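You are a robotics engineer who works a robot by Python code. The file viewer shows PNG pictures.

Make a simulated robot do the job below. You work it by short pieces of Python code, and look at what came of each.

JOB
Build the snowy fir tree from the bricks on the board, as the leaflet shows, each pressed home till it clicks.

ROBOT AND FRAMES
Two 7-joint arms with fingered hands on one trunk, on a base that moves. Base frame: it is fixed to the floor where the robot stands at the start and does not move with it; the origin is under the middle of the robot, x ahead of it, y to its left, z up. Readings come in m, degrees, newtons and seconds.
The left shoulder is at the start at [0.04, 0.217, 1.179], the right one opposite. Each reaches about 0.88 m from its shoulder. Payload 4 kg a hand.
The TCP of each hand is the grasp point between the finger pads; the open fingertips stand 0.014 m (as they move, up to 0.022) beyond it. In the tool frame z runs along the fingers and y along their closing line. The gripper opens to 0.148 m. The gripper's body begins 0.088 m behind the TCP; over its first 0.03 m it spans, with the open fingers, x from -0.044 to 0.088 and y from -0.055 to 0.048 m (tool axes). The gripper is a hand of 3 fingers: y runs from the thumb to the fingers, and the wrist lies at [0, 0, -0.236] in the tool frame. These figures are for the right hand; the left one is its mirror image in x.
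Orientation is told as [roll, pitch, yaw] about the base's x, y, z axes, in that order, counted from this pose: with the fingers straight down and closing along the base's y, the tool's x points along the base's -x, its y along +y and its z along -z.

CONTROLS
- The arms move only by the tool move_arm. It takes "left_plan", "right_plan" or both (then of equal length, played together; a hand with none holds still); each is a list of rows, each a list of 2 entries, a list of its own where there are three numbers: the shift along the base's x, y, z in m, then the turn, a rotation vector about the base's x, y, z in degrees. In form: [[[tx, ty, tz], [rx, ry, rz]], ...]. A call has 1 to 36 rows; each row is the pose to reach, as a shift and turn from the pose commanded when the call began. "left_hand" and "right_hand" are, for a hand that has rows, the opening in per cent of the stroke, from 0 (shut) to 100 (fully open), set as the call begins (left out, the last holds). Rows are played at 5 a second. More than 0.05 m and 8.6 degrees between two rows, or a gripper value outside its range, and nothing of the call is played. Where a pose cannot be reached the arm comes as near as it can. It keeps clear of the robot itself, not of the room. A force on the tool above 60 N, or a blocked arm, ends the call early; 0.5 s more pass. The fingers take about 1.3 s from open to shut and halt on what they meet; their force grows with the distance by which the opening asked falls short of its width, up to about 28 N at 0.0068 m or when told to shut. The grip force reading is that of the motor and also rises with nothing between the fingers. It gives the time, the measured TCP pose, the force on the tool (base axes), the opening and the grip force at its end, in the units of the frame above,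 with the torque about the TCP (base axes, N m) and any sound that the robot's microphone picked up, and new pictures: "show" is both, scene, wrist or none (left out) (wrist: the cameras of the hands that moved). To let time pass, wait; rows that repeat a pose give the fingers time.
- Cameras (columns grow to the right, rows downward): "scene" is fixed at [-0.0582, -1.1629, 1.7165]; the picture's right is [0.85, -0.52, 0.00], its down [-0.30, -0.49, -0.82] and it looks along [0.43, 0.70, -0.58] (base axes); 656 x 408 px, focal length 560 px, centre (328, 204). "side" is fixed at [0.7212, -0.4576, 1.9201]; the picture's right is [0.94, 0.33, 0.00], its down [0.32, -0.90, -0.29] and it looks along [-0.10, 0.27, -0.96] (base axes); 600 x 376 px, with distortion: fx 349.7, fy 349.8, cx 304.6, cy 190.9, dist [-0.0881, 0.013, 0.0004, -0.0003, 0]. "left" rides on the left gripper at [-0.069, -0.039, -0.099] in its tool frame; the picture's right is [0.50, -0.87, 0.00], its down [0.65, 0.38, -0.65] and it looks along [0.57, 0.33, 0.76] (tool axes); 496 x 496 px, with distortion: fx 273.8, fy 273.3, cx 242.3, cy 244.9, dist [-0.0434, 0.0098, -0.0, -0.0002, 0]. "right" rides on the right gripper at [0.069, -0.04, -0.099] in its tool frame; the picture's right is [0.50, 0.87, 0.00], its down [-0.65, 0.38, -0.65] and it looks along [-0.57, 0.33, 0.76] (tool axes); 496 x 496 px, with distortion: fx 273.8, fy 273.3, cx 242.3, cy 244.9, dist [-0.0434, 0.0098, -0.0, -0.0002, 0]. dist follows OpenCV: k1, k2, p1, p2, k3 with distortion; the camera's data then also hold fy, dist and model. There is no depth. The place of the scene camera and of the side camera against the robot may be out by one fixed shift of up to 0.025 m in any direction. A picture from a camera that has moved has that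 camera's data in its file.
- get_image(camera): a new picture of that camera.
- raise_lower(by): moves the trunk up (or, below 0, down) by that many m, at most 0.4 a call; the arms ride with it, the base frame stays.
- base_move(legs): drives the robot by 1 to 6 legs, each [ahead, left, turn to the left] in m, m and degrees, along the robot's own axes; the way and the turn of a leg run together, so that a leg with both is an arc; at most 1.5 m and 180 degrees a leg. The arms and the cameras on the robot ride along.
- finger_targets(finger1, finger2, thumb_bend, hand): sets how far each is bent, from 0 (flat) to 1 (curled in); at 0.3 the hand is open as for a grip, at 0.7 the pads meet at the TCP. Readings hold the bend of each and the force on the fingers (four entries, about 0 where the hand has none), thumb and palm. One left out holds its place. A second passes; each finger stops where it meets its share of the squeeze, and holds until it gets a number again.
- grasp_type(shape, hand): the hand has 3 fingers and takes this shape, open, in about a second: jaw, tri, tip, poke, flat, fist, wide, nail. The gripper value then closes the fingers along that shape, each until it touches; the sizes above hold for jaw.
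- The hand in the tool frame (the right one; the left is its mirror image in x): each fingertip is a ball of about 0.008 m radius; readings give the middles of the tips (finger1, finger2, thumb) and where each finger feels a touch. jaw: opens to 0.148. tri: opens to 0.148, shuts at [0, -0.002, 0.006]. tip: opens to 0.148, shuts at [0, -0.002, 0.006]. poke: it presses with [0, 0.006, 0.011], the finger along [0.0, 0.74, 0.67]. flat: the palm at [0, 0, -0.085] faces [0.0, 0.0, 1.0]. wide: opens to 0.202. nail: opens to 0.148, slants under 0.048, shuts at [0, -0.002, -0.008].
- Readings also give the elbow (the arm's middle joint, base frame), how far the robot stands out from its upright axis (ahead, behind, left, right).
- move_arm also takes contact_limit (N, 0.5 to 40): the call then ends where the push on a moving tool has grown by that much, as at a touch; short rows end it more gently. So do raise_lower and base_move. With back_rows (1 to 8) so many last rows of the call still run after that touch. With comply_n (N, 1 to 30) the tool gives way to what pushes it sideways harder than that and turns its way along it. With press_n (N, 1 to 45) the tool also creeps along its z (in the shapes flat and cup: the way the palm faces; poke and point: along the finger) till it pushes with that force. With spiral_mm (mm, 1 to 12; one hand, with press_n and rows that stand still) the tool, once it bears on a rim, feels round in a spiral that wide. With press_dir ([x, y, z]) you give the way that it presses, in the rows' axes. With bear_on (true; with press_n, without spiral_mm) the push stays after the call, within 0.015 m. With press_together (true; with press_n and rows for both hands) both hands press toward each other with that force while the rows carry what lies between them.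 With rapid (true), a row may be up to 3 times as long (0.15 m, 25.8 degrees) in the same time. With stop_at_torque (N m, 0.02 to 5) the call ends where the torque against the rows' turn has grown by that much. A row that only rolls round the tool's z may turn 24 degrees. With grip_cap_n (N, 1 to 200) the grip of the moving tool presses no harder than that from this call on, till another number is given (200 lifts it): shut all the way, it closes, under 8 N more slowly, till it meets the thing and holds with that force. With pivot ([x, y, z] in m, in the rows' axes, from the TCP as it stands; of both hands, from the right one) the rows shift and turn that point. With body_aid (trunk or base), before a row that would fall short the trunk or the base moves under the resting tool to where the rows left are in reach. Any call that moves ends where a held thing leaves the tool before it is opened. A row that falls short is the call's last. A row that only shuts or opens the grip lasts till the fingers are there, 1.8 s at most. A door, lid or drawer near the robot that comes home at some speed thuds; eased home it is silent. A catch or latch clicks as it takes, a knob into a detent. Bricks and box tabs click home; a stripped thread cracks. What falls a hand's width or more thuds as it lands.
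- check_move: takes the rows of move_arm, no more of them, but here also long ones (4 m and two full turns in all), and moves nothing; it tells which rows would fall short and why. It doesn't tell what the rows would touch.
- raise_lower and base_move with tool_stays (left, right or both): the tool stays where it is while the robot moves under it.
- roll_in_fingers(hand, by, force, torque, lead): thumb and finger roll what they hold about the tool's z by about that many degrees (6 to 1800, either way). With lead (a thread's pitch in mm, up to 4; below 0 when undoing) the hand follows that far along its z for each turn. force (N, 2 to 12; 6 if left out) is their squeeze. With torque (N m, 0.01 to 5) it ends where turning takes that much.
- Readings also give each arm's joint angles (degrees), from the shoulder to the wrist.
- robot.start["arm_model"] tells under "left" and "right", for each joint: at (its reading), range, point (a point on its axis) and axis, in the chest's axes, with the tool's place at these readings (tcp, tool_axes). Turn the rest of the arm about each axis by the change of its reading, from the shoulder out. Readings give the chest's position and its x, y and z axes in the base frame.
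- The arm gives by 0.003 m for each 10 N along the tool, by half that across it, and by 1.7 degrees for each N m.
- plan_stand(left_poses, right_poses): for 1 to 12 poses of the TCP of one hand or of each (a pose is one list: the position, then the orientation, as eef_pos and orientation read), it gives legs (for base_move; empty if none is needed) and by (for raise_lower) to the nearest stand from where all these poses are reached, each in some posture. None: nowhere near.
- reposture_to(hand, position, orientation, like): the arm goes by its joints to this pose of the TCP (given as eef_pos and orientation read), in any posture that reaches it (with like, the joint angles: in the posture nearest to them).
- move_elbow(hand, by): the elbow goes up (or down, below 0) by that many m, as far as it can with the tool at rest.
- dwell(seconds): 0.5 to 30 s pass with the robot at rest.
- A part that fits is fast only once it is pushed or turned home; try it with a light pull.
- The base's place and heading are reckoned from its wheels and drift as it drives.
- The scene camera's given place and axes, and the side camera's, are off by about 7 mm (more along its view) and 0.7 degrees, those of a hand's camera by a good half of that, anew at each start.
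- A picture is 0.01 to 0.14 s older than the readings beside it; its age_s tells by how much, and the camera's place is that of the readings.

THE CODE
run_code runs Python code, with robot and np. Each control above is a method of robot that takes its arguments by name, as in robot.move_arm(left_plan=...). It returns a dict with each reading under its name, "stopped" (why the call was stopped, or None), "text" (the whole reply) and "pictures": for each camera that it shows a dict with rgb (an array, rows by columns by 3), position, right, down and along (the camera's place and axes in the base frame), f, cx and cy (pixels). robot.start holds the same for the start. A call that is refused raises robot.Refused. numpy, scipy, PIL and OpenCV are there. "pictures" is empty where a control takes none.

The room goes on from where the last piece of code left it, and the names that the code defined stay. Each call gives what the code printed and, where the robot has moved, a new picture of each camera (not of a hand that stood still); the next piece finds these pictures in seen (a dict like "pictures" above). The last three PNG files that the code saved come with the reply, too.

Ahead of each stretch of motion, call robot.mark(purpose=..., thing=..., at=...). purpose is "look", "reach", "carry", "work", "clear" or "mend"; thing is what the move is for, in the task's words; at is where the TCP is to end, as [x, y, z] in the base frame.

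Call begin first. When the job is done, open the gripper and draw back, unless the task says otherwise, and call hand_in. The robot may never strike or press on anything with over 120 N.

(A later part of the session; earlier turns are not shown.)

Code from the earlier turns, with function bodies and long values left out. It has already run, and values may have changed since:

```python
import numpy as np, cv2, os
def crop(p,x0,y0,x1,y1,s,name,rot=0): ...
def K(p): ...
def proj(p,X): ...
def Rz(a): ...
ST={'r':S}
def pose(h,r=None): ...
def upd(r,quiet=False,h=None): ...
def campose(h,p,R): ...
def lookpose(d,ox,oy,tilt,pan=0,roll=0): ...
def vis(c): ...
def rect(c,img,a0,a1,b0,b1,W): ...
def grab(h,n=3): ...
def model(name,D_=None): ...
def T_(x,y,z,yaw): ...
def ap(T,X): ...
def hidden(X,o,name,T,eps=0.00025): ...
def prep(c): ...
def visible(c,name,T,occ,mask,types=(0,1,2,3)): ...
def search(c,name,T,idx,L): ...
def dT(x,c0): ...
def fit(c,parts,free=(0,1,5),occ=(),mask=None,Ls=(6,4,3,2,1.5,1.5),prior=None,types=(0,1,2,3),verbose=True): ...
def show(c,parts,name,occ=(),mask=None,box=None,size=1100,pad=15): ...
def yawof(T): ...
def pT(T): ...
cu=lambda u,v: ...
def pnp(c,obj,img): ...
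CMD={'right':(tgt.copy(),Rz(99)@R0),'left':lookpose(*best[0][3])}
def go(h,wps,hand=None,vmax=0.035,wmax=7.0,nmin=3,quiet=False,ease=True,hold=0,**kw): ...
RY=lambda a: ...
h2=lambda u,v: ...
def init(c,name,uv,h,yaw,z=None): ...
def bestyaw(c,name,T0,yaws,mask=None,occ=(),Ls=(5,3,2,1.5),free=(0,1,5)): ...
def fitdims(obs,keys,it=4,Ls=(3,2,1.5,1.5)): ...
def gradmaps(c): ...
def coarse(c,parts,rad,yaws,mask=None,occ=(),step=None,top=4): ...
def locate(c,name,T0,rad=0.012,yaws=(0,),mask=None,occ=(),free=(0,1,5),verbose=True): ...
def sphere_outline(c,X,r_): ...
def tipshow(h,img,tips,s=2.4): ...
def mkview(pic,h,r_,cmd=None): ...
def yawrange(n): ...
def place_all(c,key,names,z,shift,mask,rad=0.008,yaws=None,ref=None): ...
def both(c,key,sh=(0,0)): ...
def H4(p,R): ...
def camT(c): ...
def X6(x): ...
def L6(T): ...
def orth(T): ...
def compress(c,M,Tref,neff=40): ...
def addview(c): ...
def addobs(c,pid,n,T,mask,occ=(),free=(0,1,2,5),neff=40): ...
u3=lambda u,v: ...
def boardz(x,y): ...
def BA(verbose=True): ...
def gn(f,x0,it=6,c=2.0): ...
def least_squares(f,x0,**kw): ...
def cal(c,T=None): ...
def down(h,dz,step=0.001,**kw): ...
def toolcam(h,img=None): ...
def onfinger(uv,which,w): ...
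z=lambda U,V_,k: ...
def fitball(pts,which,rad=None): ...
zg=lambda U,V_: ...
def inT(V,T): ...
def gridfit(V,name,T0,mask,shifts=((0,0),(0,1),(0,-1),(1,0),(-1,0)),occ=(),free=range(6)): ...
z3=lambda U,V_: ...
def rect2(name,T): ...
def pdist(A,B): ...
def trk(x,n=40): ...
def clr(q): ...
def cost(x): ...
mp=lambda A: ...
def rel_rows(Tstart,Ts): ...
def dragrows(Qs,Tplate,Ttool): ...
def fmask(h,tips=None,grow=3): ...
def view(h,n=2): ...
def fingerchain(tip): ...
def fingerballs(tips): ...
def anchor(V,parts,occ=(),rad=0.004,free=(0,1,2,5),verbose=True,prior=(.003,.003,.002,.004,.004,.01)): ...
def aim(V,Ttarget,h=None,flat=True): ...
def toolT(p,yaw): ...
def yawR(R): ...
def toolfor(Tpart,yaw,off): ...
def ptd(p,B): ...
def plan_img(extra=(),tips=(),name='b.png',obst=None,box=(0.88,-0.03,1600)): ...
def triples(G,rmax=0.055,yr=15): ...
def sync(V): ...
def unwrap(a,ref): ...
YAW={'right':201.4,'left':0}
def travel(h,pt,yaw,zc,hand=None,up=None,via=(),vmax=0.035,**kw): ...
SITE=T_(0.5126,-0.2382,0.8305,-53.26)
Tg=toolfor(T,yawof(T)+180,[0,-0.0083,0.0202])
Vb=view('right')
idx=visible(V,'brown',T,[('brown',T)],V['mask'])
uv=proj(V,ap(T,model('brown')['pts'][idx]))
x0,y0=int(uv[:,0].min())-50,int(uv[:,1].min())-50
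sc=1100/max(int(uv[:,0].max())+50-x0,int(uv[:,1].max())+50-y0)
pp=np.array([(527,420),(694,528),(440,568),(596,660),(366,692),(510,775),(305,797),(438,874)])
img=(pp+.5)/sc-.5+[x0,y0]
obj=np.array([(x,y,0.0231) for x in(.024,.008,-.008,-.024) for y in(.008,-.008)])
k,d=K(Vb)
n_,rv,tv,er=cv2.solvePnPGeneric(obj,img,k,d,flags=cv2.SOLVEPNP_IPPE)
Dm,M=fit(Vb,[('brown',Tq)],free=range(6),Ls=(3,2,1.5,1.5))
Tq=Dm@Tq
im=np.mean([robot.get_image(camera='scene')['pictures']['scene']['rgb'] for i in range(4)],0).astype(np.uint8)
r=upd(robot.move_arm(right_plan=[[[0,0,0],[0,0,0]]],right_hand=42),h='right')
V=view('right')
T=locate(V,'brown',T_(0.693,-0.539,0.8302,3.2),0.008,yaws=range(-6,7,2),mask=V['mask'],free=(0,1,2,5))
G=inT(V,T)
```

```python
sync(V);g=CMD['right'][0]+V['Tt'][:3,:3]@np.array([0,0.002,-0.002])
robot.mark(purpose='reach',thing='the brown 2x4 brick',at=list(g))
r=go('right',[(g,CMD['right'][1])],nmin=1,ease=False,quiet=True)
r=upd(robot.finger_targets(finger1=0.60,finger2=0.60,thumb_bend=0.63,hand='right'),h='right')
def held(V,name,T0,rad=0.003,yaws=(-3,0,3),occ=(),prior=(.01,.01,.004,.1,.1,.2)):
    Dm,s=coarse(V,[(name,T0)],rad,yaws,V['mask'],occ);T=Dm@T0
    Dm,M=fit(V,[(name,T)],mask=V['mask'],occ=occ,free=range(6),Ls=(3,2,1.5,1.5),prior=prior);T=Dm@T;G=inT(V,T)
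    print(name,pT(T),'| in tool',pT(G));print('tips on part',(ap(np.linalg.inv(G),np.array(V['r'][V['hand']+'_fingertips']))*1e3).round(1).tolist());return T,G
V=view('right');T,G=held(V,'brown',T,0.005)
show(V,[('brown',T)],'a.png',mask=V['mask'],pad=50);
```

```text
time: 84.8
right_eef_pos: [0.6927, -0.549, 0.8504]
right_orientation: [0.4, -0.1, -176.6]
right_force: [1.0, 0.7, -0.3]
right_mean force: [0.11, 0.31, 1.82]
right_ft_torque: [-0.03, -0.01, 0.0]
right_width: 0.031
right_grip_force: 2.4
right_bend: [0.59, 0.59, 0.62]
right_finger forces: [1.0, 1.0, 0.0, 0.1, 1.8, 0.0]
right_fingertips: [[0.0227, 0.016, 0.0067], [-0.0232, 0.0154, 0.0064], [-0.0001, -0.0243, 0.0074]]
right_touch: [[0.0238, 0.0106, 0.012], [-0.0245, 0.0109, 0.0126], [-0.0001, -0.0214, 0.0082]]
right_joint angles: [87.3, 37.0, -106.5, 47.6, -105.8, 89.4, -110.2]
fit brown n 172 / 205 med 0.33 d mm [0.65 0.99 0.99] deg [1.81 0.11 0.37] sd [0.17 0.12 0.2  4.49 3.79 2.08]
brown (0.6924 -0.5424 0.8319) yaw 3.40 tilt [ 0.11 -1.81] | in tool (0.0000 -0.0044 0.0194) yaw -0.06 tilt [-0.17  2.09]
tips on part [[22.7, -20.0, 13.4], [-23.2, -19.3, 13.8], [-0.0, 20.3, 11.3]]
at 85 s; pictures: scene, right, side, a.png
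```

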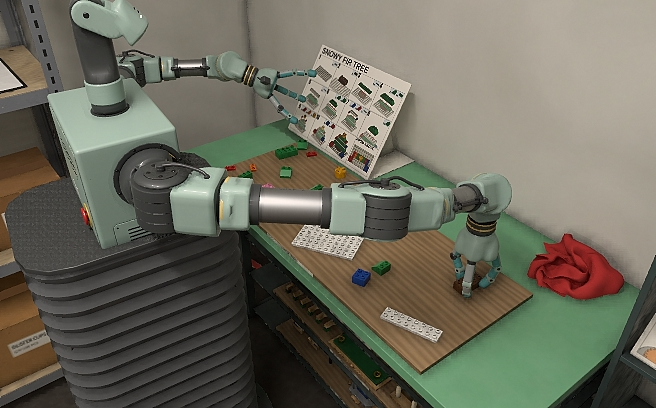

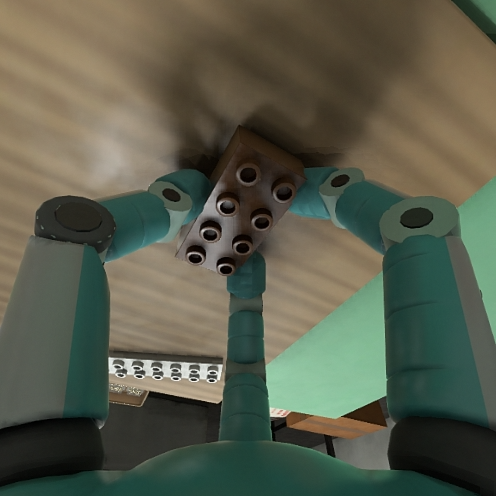

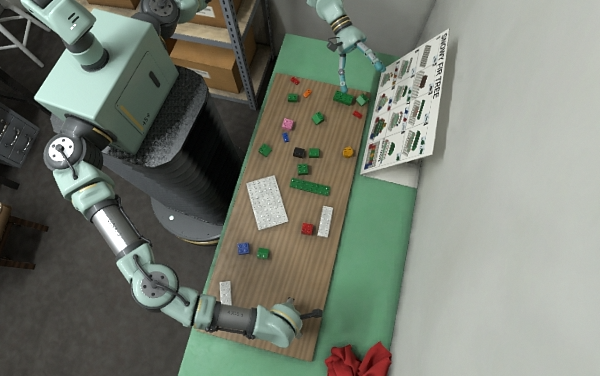

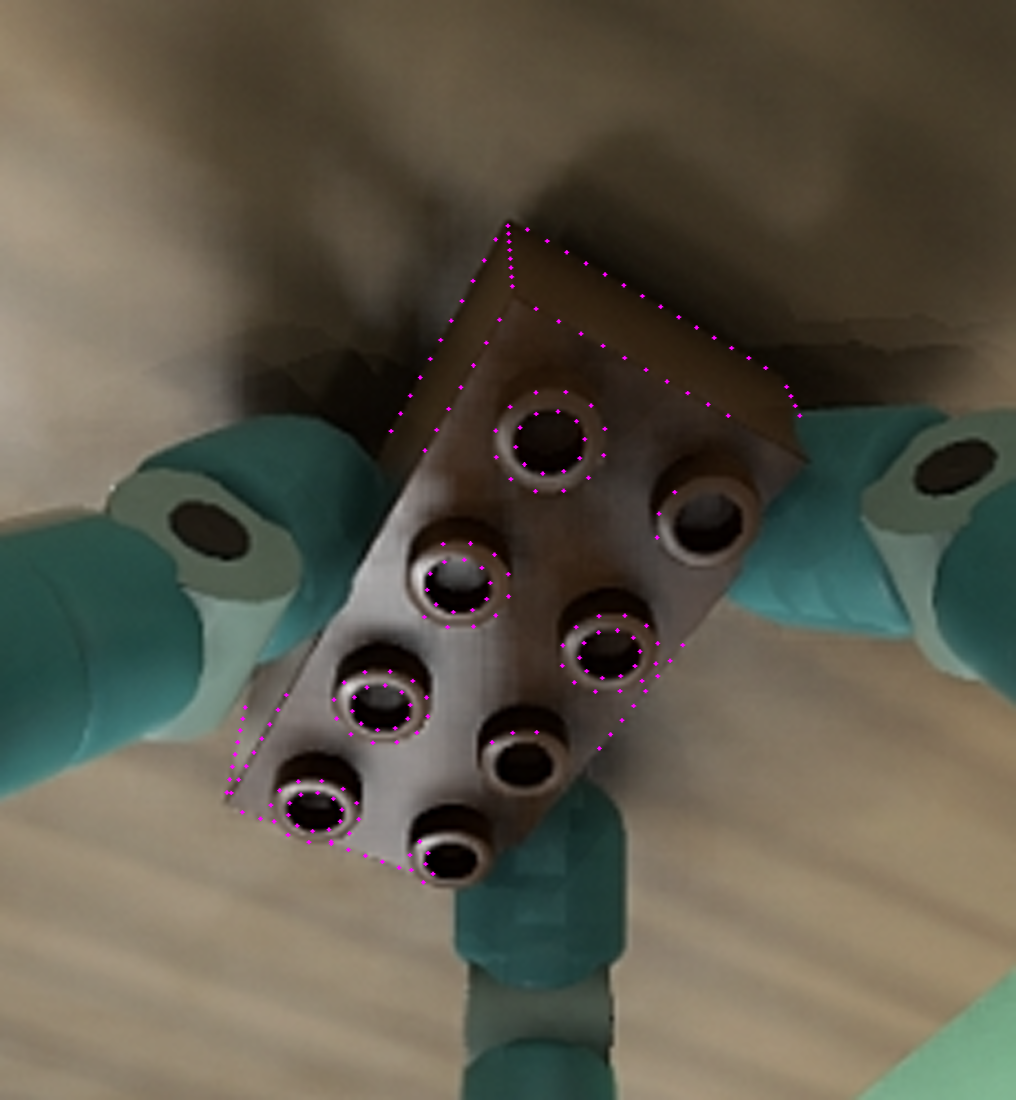

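```python
_visible0=visible
def visible(c,name,T,occ,mask,types=(0,1,2,3)):
    idx=_visible0(c,name,T,occ,mask,types)
    if 'balls' in c and len(idx):
        X=ap(T,model(name)['pts'][idx]);o=np.array(c['position']);C=ap(c['Tt'],c['balls'][:,:3]);rr=c['balls'][:,3]
        d=X-o;L=np.linalg.norm(d,axis=1,keepdims=True);d=d/L;t=np.clip(d@(C-o).T,0,L)
        dist2=((C-o)**2).sum(1)[None]-2*t*(d@(C-o).T)+t*t
        idx=idx[(dist2>(rr+0.0009)**2).all(1)]
    return idx
def view(h,n=2):
    c=grab(h,n);c['cmd']=CMD[h];m=np.zeros((496,496),np.uint8);m[435 if h=='right' else 403:]=1;c['mask']=m
    c['balls']=np.array([np.r_[X,r_] for X,r_ in fingerballs(ST['r'][h+'_fingertips'])]);return cal(c)
V=view('right');T,G=held(V,'brown',T,0.002);sync(V)
HB,HP=0.0192,0.0064
BUILT=[('base',np.eye(4))]     # part poses in the model frame
def slot(x,y,z,yaw=0): return T_(x*1e-3,y*1e-3,z,yaw)
SL={'brown':slot(0,0,HP)}
def flatG(G):
    """the grip with the part's tilt taken out"""
    return H4(G[:3,3],Rz(yawof(G))@np.diag([1.,-1,-1]))
Tt=SITE@SL['brown']@np.linalg.inv(flatG(G));print(Tt[:3,3],yawR(Tt[:3,:3]))
robot.mark(purpose='carry',thing='the brown 2x4 brick',at=list(Tt[:3,3]))
r=travel('right',Tt[:3,3]+[0,0,0.016],unwrap(yawR(Tt[:3,:3]),130),0.905,vmax=0.03)
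V=view('right');sync(V);T,G=held(V,'brown',V['Tt']@G)
def seemodel(V,occ=(),rad=0.004,free=range(6),guess=None):
    g_=SITE if guess is None else guess;ps=[(n,g_@Tm) for n,Tm in BUILT]
    D0,s=coarse(V,ps,rad,(-1,0,1),V['mask'],occ);ps2=[(n,D0@T) for n,T in ps]
    Dm,M=fit(V,ps2,mask=V['mask'],occ=occ,free=free,Ls=(2.5,2,1.5,1.5),prior=(.01,.01,.003,.006,.006,.05));Tm=Dm@D0@g_;print('model',pT(Tm));return Tm
Tm=seemodel(V,occ=[('brown',T)])
E=np.linalg.inv(Tm@SL['brown'])@T;print('part in its slot',pT(E))
show(V,[(n,Tm@X) for n,X in BUILT]+[('brown',T)],'a.png',mask=V['mask'],size=1300);
```

```text
fit brown n 222 / 260 med 0.32 d mm [-0.22 -0.15 -0.14] deg [ 0.07  0.17 -0.01] sd [0.17 0.11 0.19 4.   3.71 1.93]
brown (0.6922 -0.5424 0.8318) yaw 3.39 tilt [ 0.28 -1.88] | in tool (-0.0001 -0.0044 0.0196) yaw -0.05 tilt [0.   2.17]
tips on part [[22.8, -19.9, 13.6], [-23.1, -19.3, 13.9], [0.0, 20.3, 11.4]]
[ 0.5091 -0.2409  0.8565] 126.69237842231756
time: 89.3
right_eef_pos: [0.5075, -0.2424, 0.8699]
right_orientation: [0.1, 0.3, 126.8]
right_force: [1.3, 0.4, -0.3]
right_ft_torque: [-0.01, 0.0, 0.01]
right_width: 0.0287
right_grip_force: 13.1
right_bend: [0.59, 0.59, 0.63]
right_finger forces: [6.7, 6.8, 0.1, 0.0, 13.4, 0.1]
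right_fingertips: [[0.0233, 0.0142, 0.0055], [-0.0229, 0.0156, 0.007], [0.0002, -0.0219, 0.0065]]
right_touch: [[0.0238, 0.0096, 0.0125], [-0.0239, 0.0109, 0.0131], [0.0007, -0.0212, 0.0058]]
right_joint angles: [85.6, 28.2, -97.4, 111.2, -128.1, 99.5, 16.2]
right joints allow a turn about the tool's z of: [180.0, -200.0]
fit brown n 219 / 247 med 0.25 d mm [1.12 0.18 0.4 ] deg [ 1.51 -3.27  0.07] sd [0.13 0.08 0.14 3.12 3.39 1.69]
brown (0.5146 -0.2390 0.8525) yaw -53.14 tilt [-5.07 -2.58] | in tool (0.0004 -0.0051 0.0192) yaw -0.08 tilt [-0.74  5.68]
tips on part [[23.0, -17.9, 15.2], [-23.2, -19.4, 14.5], [-0.1, 17.9, 11.0]]
fit base n 707 / 736 med 0.18 d mm [0.5  0.43 1.39] deg [-0.06  0.1  -0.12] sd [0.02 0.02 0.04 0.84 1.09 0.35]
model (0.5127 -0.2388 0.8319) yaw -53.38 tilt [0.1  0.06]
part in its slot (0.0012 0.0013 0.0142) yaw 0.25 tilt [-0.96 -5.72]
at 89 s; pictures: scene, right, side, a.png
```

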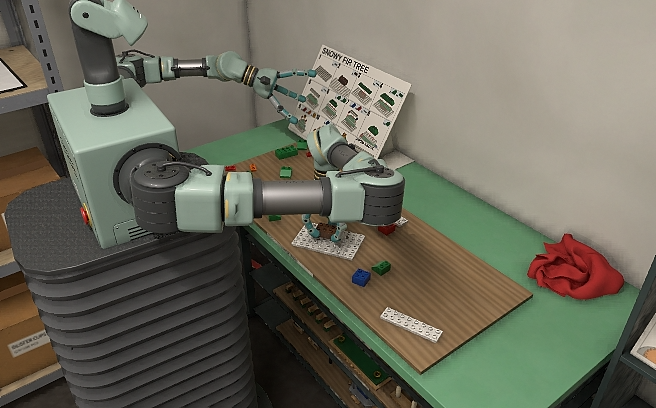

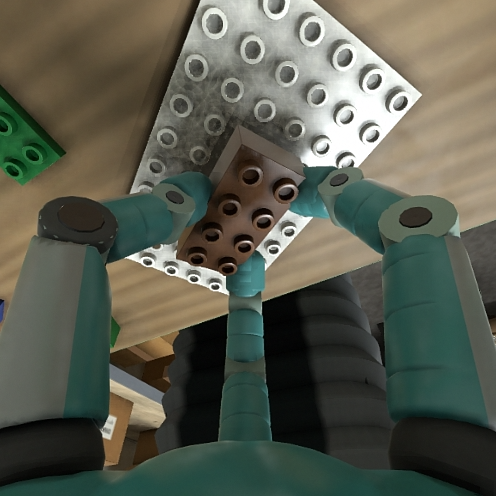

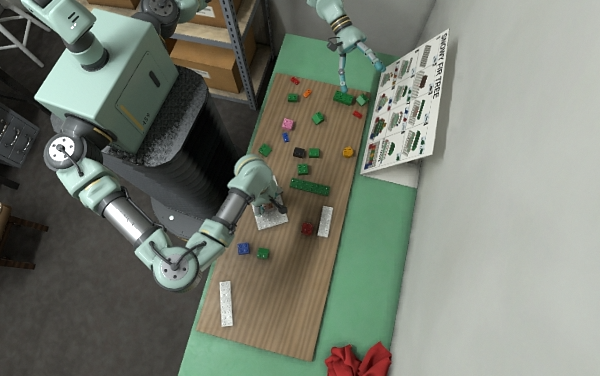

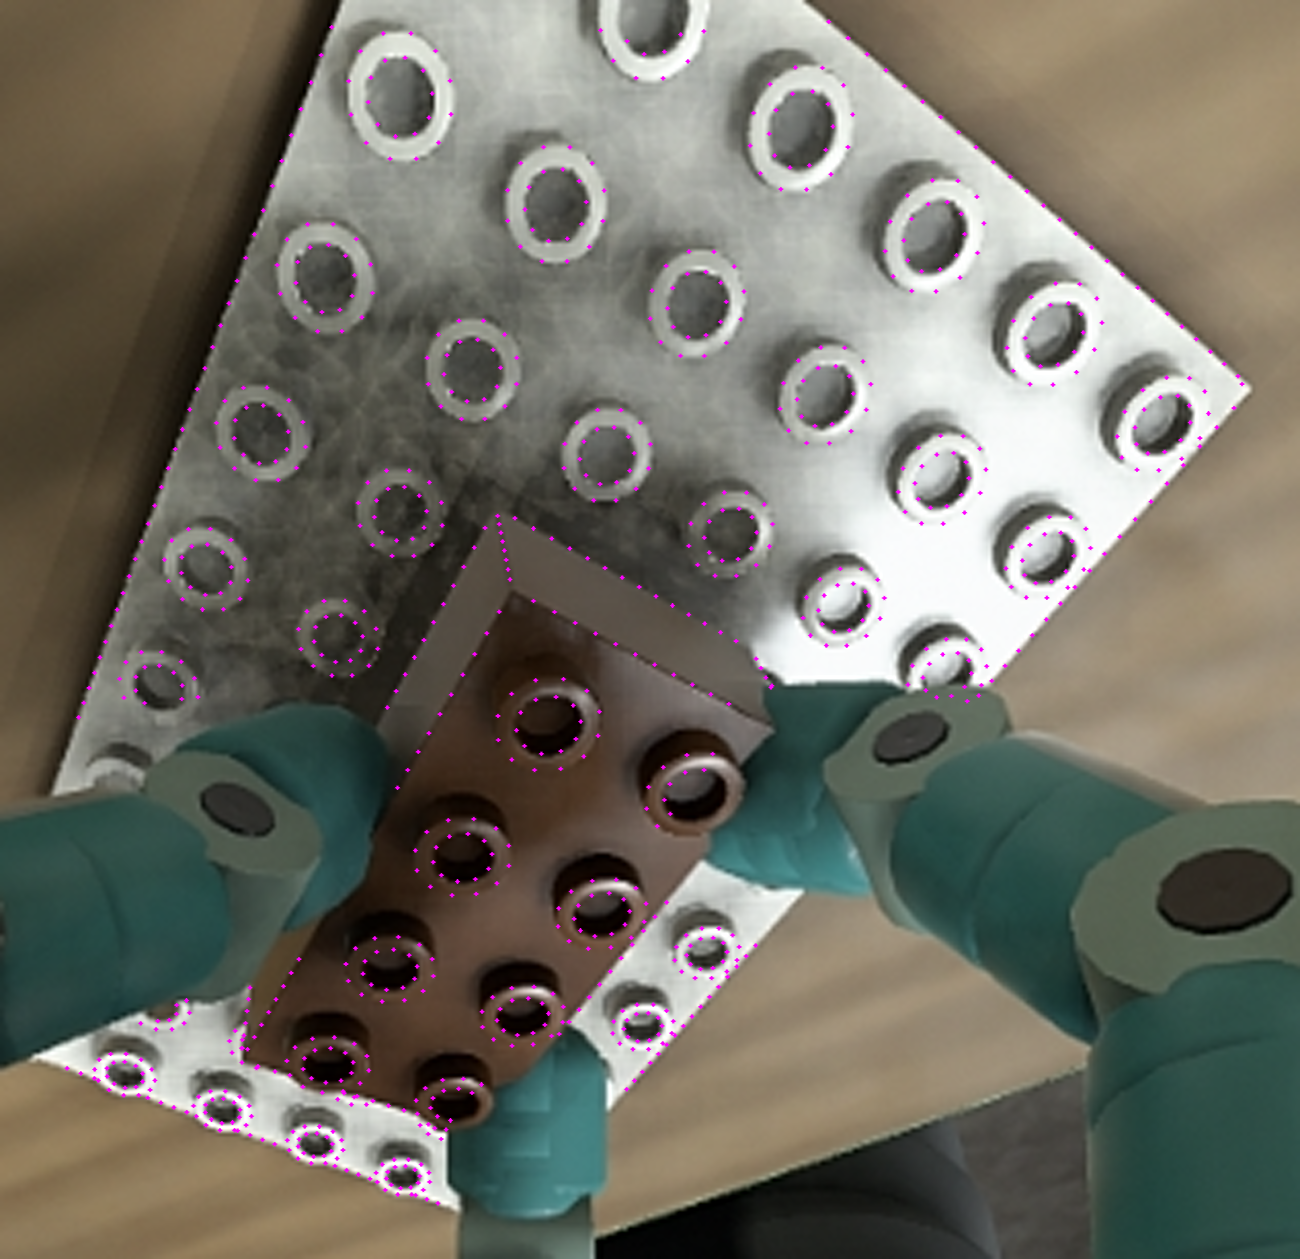

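```python
def goT(h,Ts,**kw): return go(h,[(T[:3,3],T[:3,:3]) for T in Ts],**kw)
def up(T,dz):
    T=T.copy();T[2,3]+=dz;return T
Tt=Tm@SL['brown']@np.linalg.inv(G)
r=goT('right',[up(Tt,0.0062)],vmax=0.004,wmax=2.5,hold=1)
V=view('right');sync(V);T,G=held(V,'brown',V['Tt']@G,0.002,(0,))
Tm=seemodel(V,occ=[('brown',T)])
E=np.linalg.inv(Tm@SL['brown'])@T;print('part in its slot',pT(E))
show(V,[(n,Tm@X) for n,X in BUILT]+[('brown',T)],'a.png',mask=V['mask'],size=1300);
```

```text
time: 90.7
right_eef_pos: [0.507, -0.2408, 0.8644]
right_orientation: [5.7, -0.7, 126.4]
right_force: [0.4, 0.5, 0.2]
right_ft_torque: [0.0, -0.01, 0.01]
right_width: 0.0287
right_grip_force: 13.3
right_bend: [0.59, 0.59, 0.63]
right_finger forces: [6.7, 6.8, 0.1, 0.1, 13.3, 0.1]
right_fingertips: [[0.0233, 0.0142, 0.0055], [-0.0229, 0.0156, 0.007], [0.0002, -0.0219, 0.0065]]
right_touch: [[0.024, 0.01, 0.0126], [-0.0236, 0.0106, 0.0131], [-0.0009, -0.021, 0.0067]]
right_joint angles: [85.8, 25.5, -98.6, 105.4, -123.9, 101.9, 11.9]
right joints allow a turn about the tool's z of: [190.0, -190.0]
fit brown n 217 / 247 med 0.26 d mm [-0.09 -0.09 -0.02] deg [ 0.13 -0.12 -0.07] sd [0.14 0.08 0.14 3.23 3.49 1.85]
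brown (0.5115 -0.2396 0.8451) yaw -53.39 tilt [-0.25 -0.22] | in tool (0.0004 -0.0051 0.0192) yaw -0.02 tilt [-0.71  5.85]
tips on part [[23.0, -17.9, 15.3], [-23.2, -19.3, 14.5], [-0.1, 18.0, 10.9]]
fit base n 694 / 733 med 0.19 d mm [ 0.51 -0.2   0.6 ] deg [ 0.02  0.08 -0.03] sd [0.02 0.02 0.04 0.74 1.03 0.36]
model (0.5119 -0.2396 0.8311) yaw -53.29 tilt [ 0.08 -0.02]
part in its slot (-0.0002 -0.0004 0.0076) yaw -0.10 tilt [-0.04 -0.39]
at 91 s; pictures: scene, right, side, a.png
```

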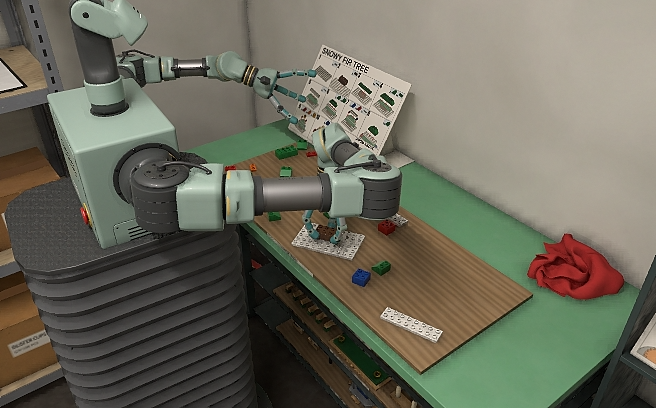

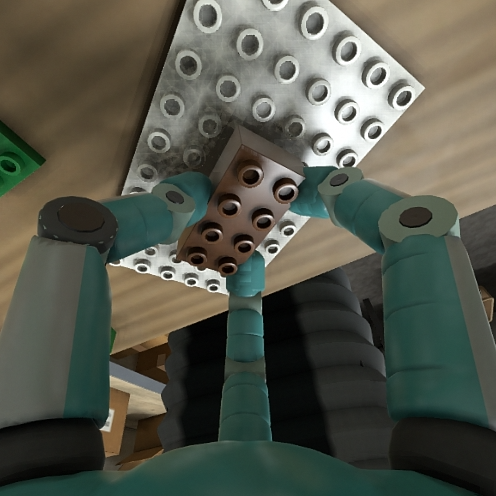

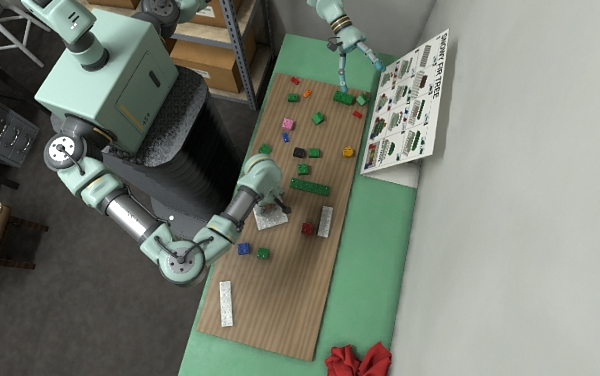

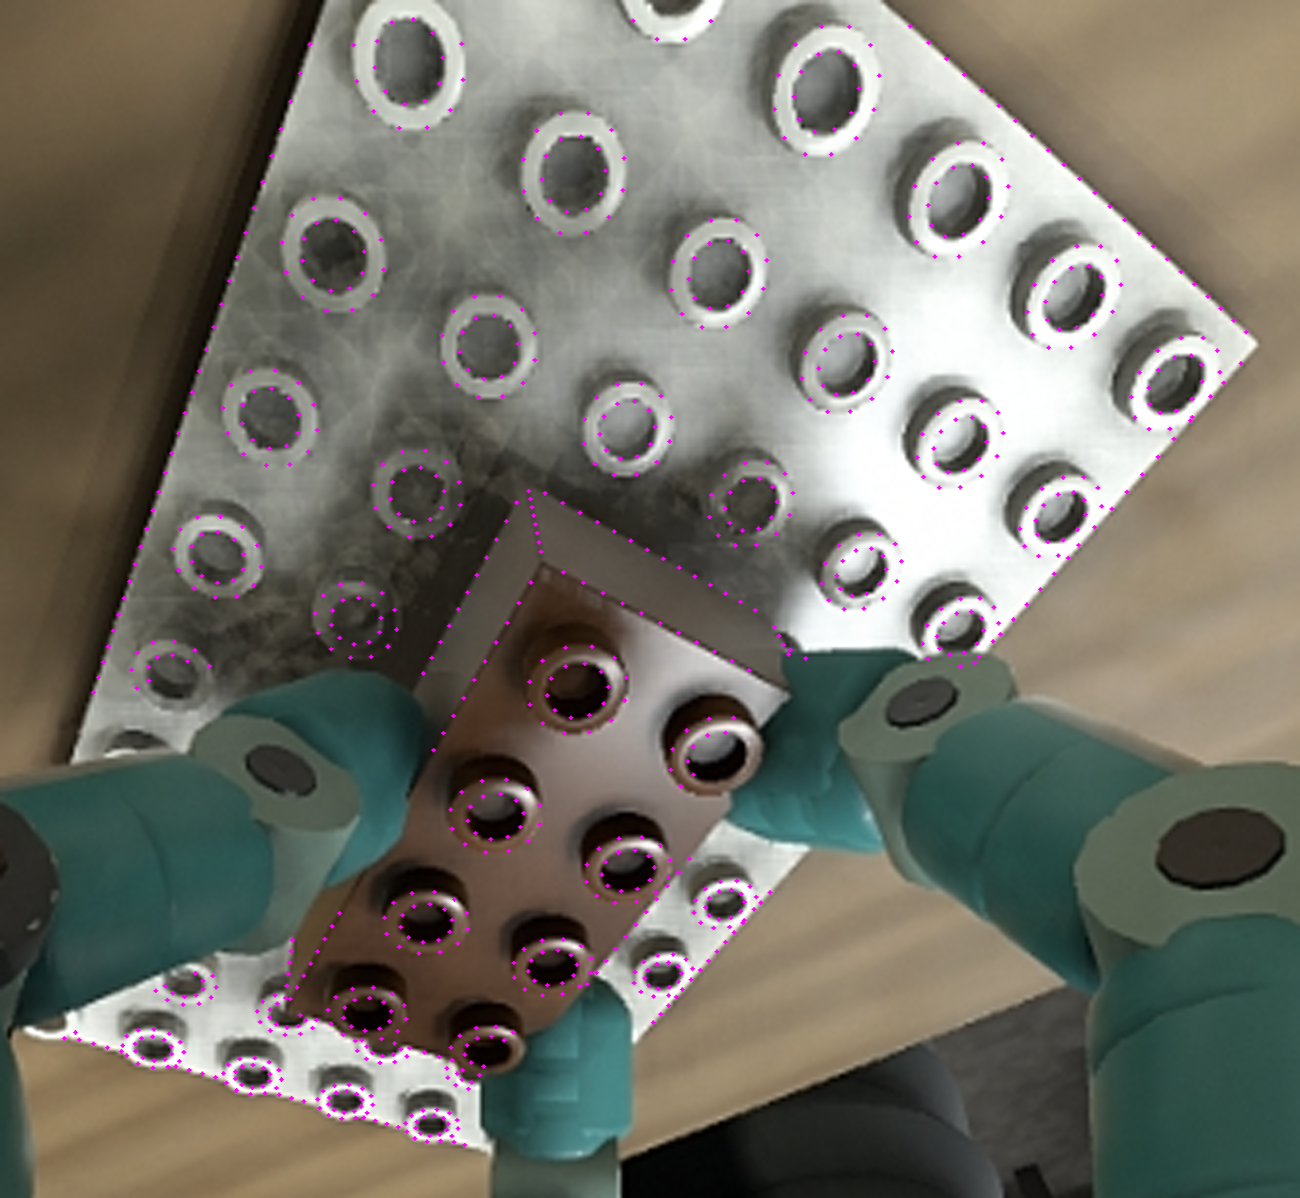

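```python
Tt=Tm@SL['brown']@np.linalg.inv(G);d=Tt[:3,3]-V['Tt'][:3,3];print(d)
robot.mark(purpose='work',thing='press the brown 2x4 brick home',at=list(Tt[:3,3]))
rows=[[[float(d[0]),float(d[1]),0],[0,0,0]]]*3
r=upd(robot.move_arm(right_plan=rows,press_n=25,press_dir=[0,0,-1],spiral_mm=1.5),h='right')
V=view('right');T,G2=held(V,'brown',V['Tt']@G,0.003,(0,))
Tm=seemodel(V,occ=[('brown',T)])
E=np.linalg.inv(Tm@SL['brown'])@T;print('part in its slot',pT(E))
show(V,[(n,Tm@X) for n,X in BUILT]+[('brown',T)],'a.png',mask=V['mask'],size=1300);
```

```text
[ 0.0005  0.0001 -0.0075]
time: 101.3
right_eef_pos: [0.5075, -0.2415, 0.8709]
right_orientation: [5.2, 0.7, 126.4]
right_force: [1.5, -0.7, 5.4]
right_mean force: [0.19, -0.23, 7.92]
right_ft_torque: [0.01, -0.07, -0.04]
right_width: 0.0269
right_grip_force: 0.1
right_bend: [0.6, 0.6, 0.62]
right_finger forces: [0.1, 0.1, 0.1, 0.0, 0.0, 0.1]
right_fingertips: [[0.0233, 0.0142, 0.0055], [-0.0231, 0.0145, 0.0056], [0.0002, -0.0219, 0.0065]]
right_joint angles: [87.0, 25.2, -99.0, 106.5, -124.5, 102.4, 13.2]
right joints allow a turn about the tool's z of: [180.0, -190.0]
the right tool went since the first touch: [-0.0005, -0.0002, 0.0121]
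stopped in row 3 (right hand): the held thing left the tool; the commanded pose is now the measured one
fit brown n 99 / 248 med 0.63 d mm [ 0.41 -0.18 -0.68] deg [-1.85 -2.13 -0.  ] sd [0.21 0.16 0.26 6.49 6.47 3.8 ]
brown (0.5159 -0.2393 0.8508) yaw -53.63 tilt [-3.57  2.4 ] | in tool (0.0020 -0.0078 0.0197) yaw 0.25 tilt [-3.46  6.46]
tips on part [[22.2, -20.3, 15.2], [-24.1, -20.5, 18.0], [-1.0, 15.5, 11.6]]
fit base n 705 / 731 med 0.18 d mm [-0.01  0.02 -0.16] deg [-0.03 -0.03 -0.38] sd [0.02 0.02 0.04 0.8  1.09 0.36]
model (0.5122 -0.2393 0.8303) yaw -53.64 tilt [-0.03  0.03]
part in its slot (0.0022 0.0030 0.0141) yaw 0.01 tilt [-4.01 -1.45]
at 101 s; pictures: scene, right, side, a.png
```

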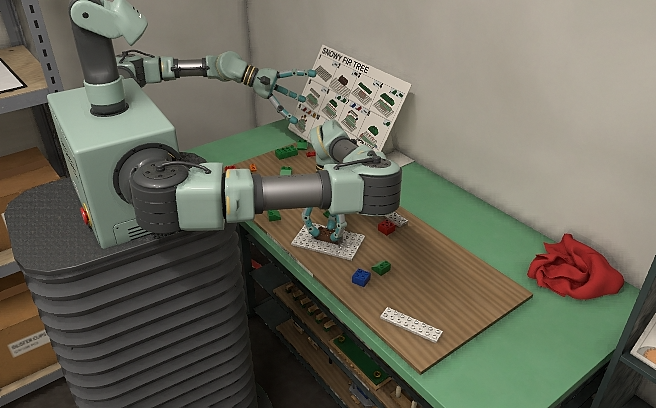

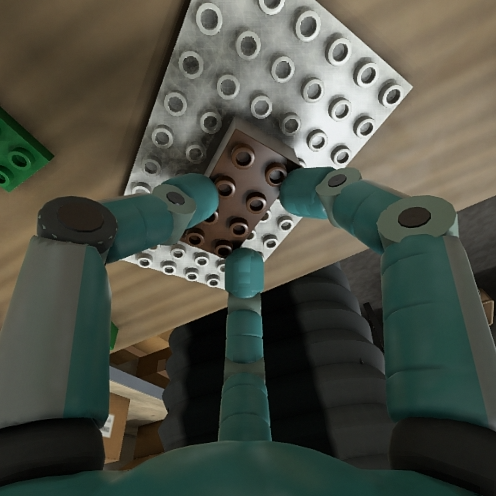

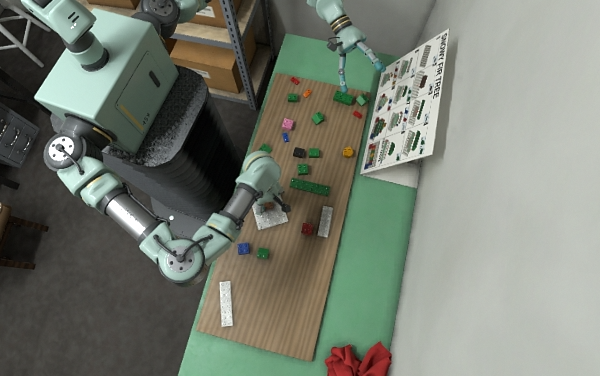

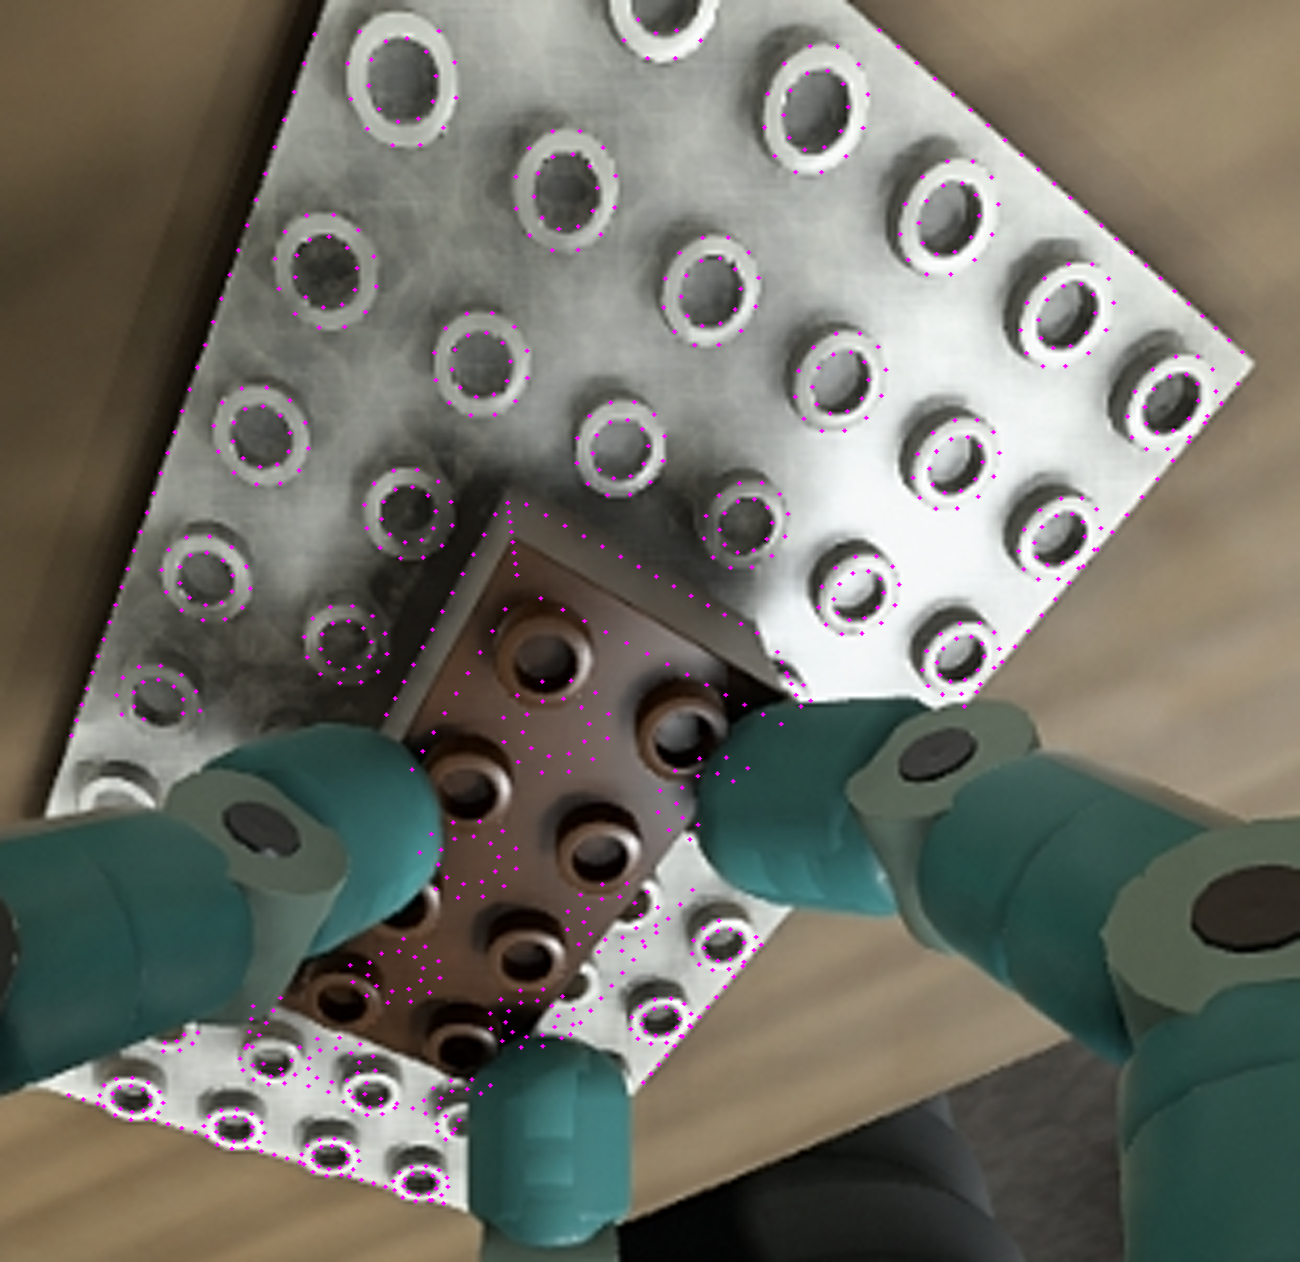

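```python
print(r['text'][-400:])
V=view('right')
T,G2=held(V,'brown',up(Tm@SL['brown'],0.003),0.004,(-2,0,2),prior=(.01,.01,.01,.1,.1,.2))
Tm=seemodel(V,occ=[('brown',T)],guess=Tm)
E=np.linalg.inv(Tm@SL['brown'])@T;print('part in its slot',pT(E))
show(V,[(n,Tm@X) for n,X in BUILT]+[('brown',T)],'a.png',mask=V['mask'],box=[150,90,350,290],size=1200);
```

```text
first touch: [-0.0005, -0.0002, 0.0121]
trunk travel left (down, up): [-0.349, 0.157]
robot x, y, heading: [0.068, -0.149, 0.0]
stands out: [0.669, 0.276, 0.623, 0.407]
chest position: [0.0734, -0.1474, 1.1769]
chest axes: [[1.0, -0.0019, -0.0041], [0.0019, 1.0, -0.0015], [0.0041, 0.0014, 1.0]]
stopped in row 3 (right hand): the held thing left the tool; the commanded pose is now the measured one
fit brown n 190 / 222 med 0.18 d mm [-1.71 -0.92 -1.22] deg [-3.05  3.06  0.1 ] sd [0.16 0.09 0.17 3.5  4.15 2.  ]
brown (0.5121 -0.2393 0.8385) yaw -53.52 tilt [3.02 3.09] | in tool (-0.0004 -0.0058 0.0322) yaw -0.15 tilt [-0.11  0.76]
tips on part [[23.7, -19.7, 26.9], [-22.7, -19.9, 26.9], [0.7, 16.4, 25.5]]
fit base n 758 / 785 med 0.18 d mm [-0.34  0.39  0.  ] deg [-0.    0.01  0.  ] sd [0.02 0.02 0.04 0.79 1.08 0.35]
model (0.5122 -0.2393 0.8303) yaw -53.64 tilt [-0.02  0.04]
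part in its slot (-0.0000 -0.0001 0.0018) yaw 0.12 tilt [-0.65  4.26]
at 101 s; pictures: a.png
```

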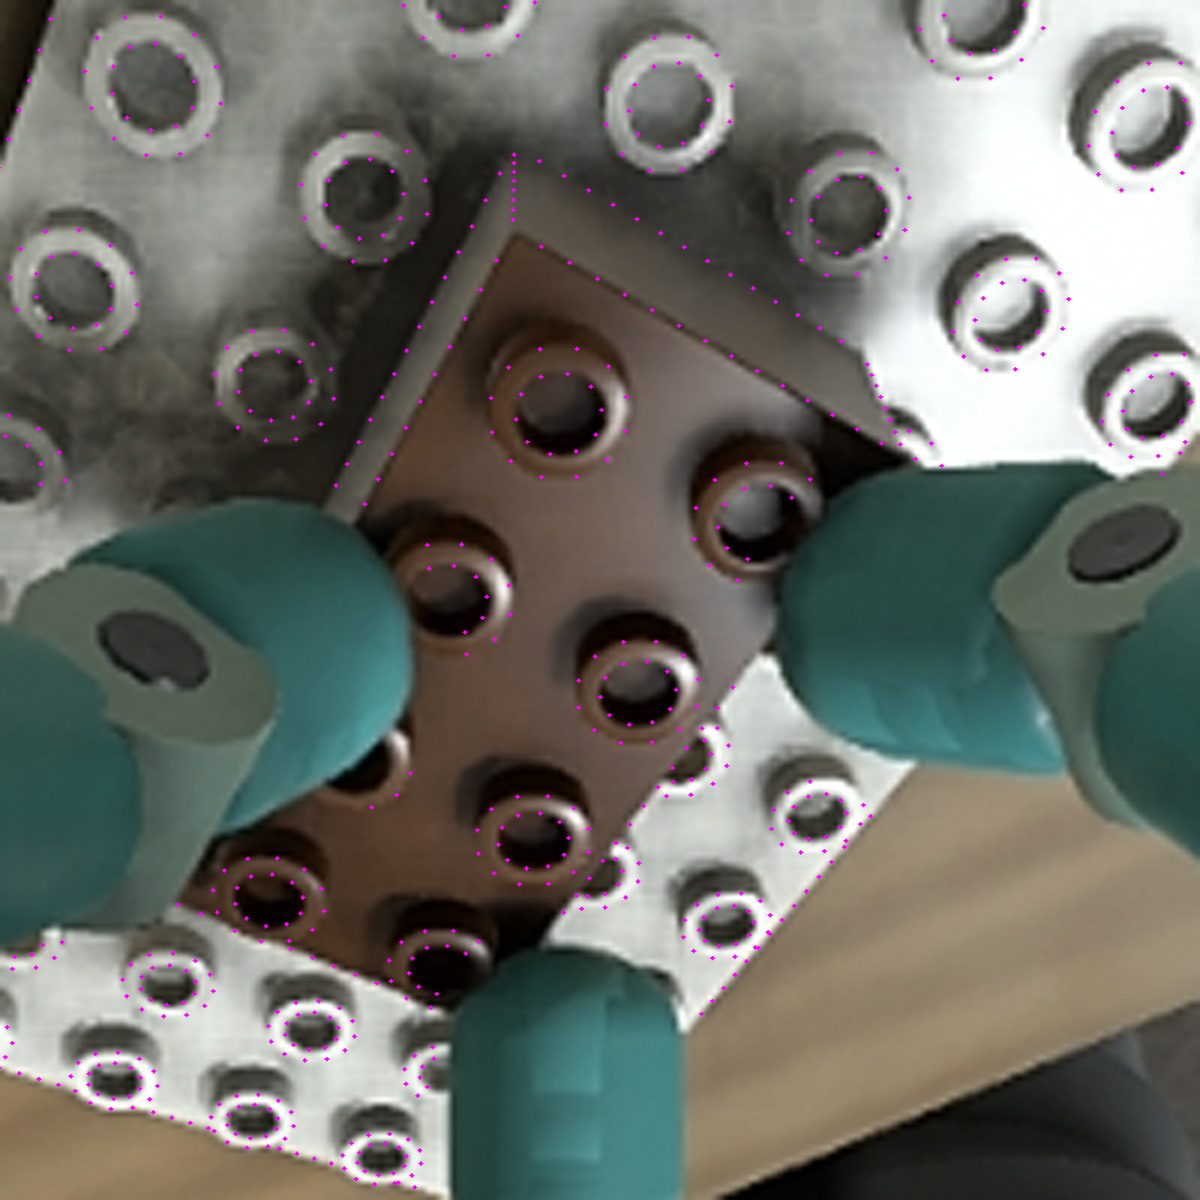

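```python
sync(V);p0,R_0=CMD['right'];YAW['right']=126.4
Tp=Tm@SL['brown'];c=ap(Tp,[0,-0.002,0.0232+0.002]);yw=unwrap(yawof(Tp)+180,126)
Tt=toolT(c+[0,0,0.0142],yw)
robot.mark(purpose='work',thing='press the brown 2x4 brick home',at=list(up(Tt,-0.002)[:3,3]))
r=go('right',[(p0+[0,0,0.010],R_0)],vmax=0.01,quiet=True,nmin=2)
r=go('right',[(Tt[:3,3]+[0,0,0.006],Tt[:3,:3]),(Tt[:3,3]+[0,0,0.002],Tt[:3,:3])],hand=4,vmax=0.005,wmax=3)
V=view('right');sync(V);T,G2=held(V,'brown',T,0.003,(0,),prior=(.01,.01,.01,.1,.1,.2))
Tm=seemodel(V,occ=[('brown',T)],guess=Tm)
E=np.linalg.inv(Tm@SL['brown'])@T;print('part in its slot',pT(E))
```

```text
time: 103.8
right_eef_pos: [0.5073, -0.24, 0.8807]
right_orientation: [0.2, 0.2, 126.4]
right_force: [-0.6, 0.3, 1.0]
right_ft_torque: [-0.01, 0.02, 0.0]
right_width: 0.0057
right_grip_force: 0.0
right_bend: [0.69, 0.69, 0.69]
right_finger forces: [0.0, 0.0, 0.0, 0.0, 0.0, 0.1]
right_fingertips: [[0.0098, 0.0043, 0.0064], [-0.0092, 0.0049, 0.006], [0.0, -0.0095, 0.0064]]
right_joint angles: [86.7, 27.9, -97.2, 111.1, -127.0, 99.9, 16.6]
right joints allow a turn about the tool's z of: [180.0, -200.0]
fit brown n 126 / 140 med 0.14 d mm [ 0.3  -0.14  0.78] deg [ 0.03  0.02 -0.11] sd [0.14 0.1  0.34 4.63 4.89 3.34]
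brown (0.5108 -0.2388 0.8393) yaw -53.62 tilt [3.05 3.05] | in tool (-0.0001 -0.0015 0.0407) yaw -0.06 tilt [-0.44 -4.21]
tips on part [[10.2, -8.3, 33.7], [-8.8, -8.9, 34.2], [0.4, 5.5, 34.8]]
fit base n 705 / 729 med 0.19 d mm [ 0.53 -0.08  1.1 ] deg [ 0.01  0.02 -0.06] sd [0.02 0.02 0.05 1.   1.28 0.38]
model (0.5110 -0.2388 0.8314) yaw -53.70 tilt [-0.    0.03]
part in its slot (-0.0001 -0.0001 0.0015) yaw 0.07 tilt [-0.63  4.25]
at 104 s; pictures: scene, right, side
```

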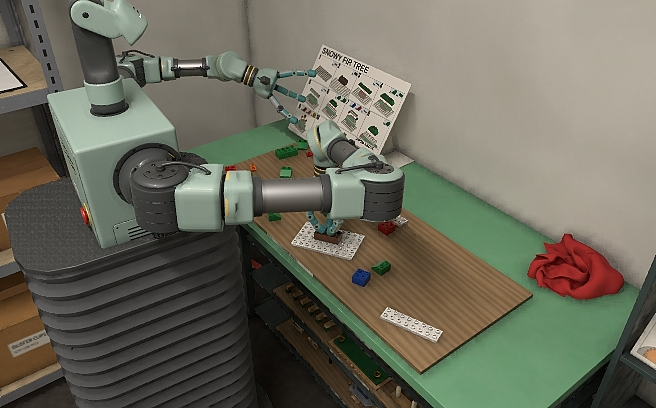

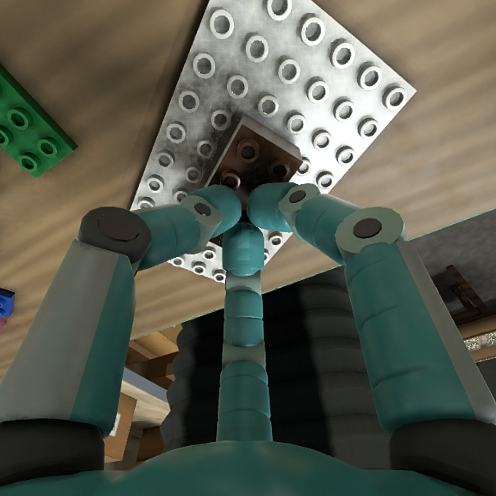

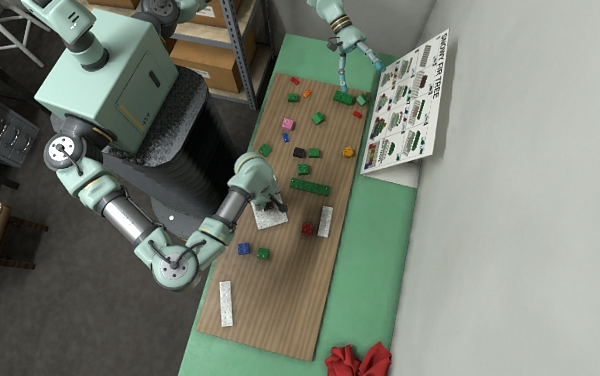

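```python
def brief(r,h):
    t=r['text'].split('\n');keep=[l for l in t if not l.startswith(('left_','right_','trunk','robot x','stands','chest','left joints','right joints'))]
    print(' | '.join(keep),'| pos',r[h+'_eef_pos'],'F',r[h+'_force'],r.get(h+'_mean force'),'grip',r[h+'_grip_force'],r[h+'_finger forces'],'\n  tips',r[h+'_fingertips'],r.get(h+'_touch',''))
r=upd(robot.move_arm(right_plan=[[[0,0,0],[0,0,0]]]*7,press_n=22),quiet=True);brief(r,'right')
V=view('right');T,G2=held(V,'brown',Tm@SL['brown'],0.003,(0,),prior=(.01,.01,.01,.1,.1,.2))
Tm=seemodel(V,occ=[('brown',T)],guess=Tm)
E=np.linalg.inv(Tm@SL['brown'])@T;print('part in its slot',pT(E))
show(V,[(n,Tm@X) for n,X in BUILT]+[('brown',T)],'a.png',mask=V['mask'],box=[150,90,350,290],size=1200);
```

```text
time: 105.9 | heard: click | pos [0.5093, -0.2402, 0.8764] F [0.2, -1.6, 24.0] [-0.27, -0.42, 17.18] grip 0.1 [6.9, 6.8, 0.0, 0.0, 10.4, 0.0] 
  tips [[0.0098, 0.0043, 0.0064], [-0.0092, 0.0049, 0.006], [0.0, -0.0095, 0.0064]] [[0.0061, 0.0059, 0.0138], [-0.0057, 0.0058, 0.014], [-0.0044, -0.0114, 0.0138]]
fit brown n 113 / 129 med 0.10 d mm [ 0.33 -0.18  0.38] deg [ 0.13 -0.12  0.07] sd [0.15 0.1  0.33 4.59 4.69 3.66]
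brown (0.5112 -0.2391 0.8382) yaw -53.63 tilt [-0.12 -0.1 ] | in tool (-0.0003 -0.0004 0.0390) yaw -0.01 tilt [ 0.33 -0.32]
tips on part [[10.0, -4.9, 32.6], [-9.0, -5.5, 32.9], [0.2, 8.9, 32.6]]
fit base n 694 / 729 med 0.18 d mm [-0.26 -0.14  0.69] deg [-0.08  0.01  0.04] sd [0.02 0.02 0.05 0.97 1.2  0.38]
model (0.5113 -0.2392 0.8321) yaw -53.66 tilt [0.01 0.11]
part in its slot (-0.0001 0.0000 -0.0003) yaw 0.03 tilt [ 0.09 -0.22]
at 106 s; pictures: scene, right, side, a.png
```

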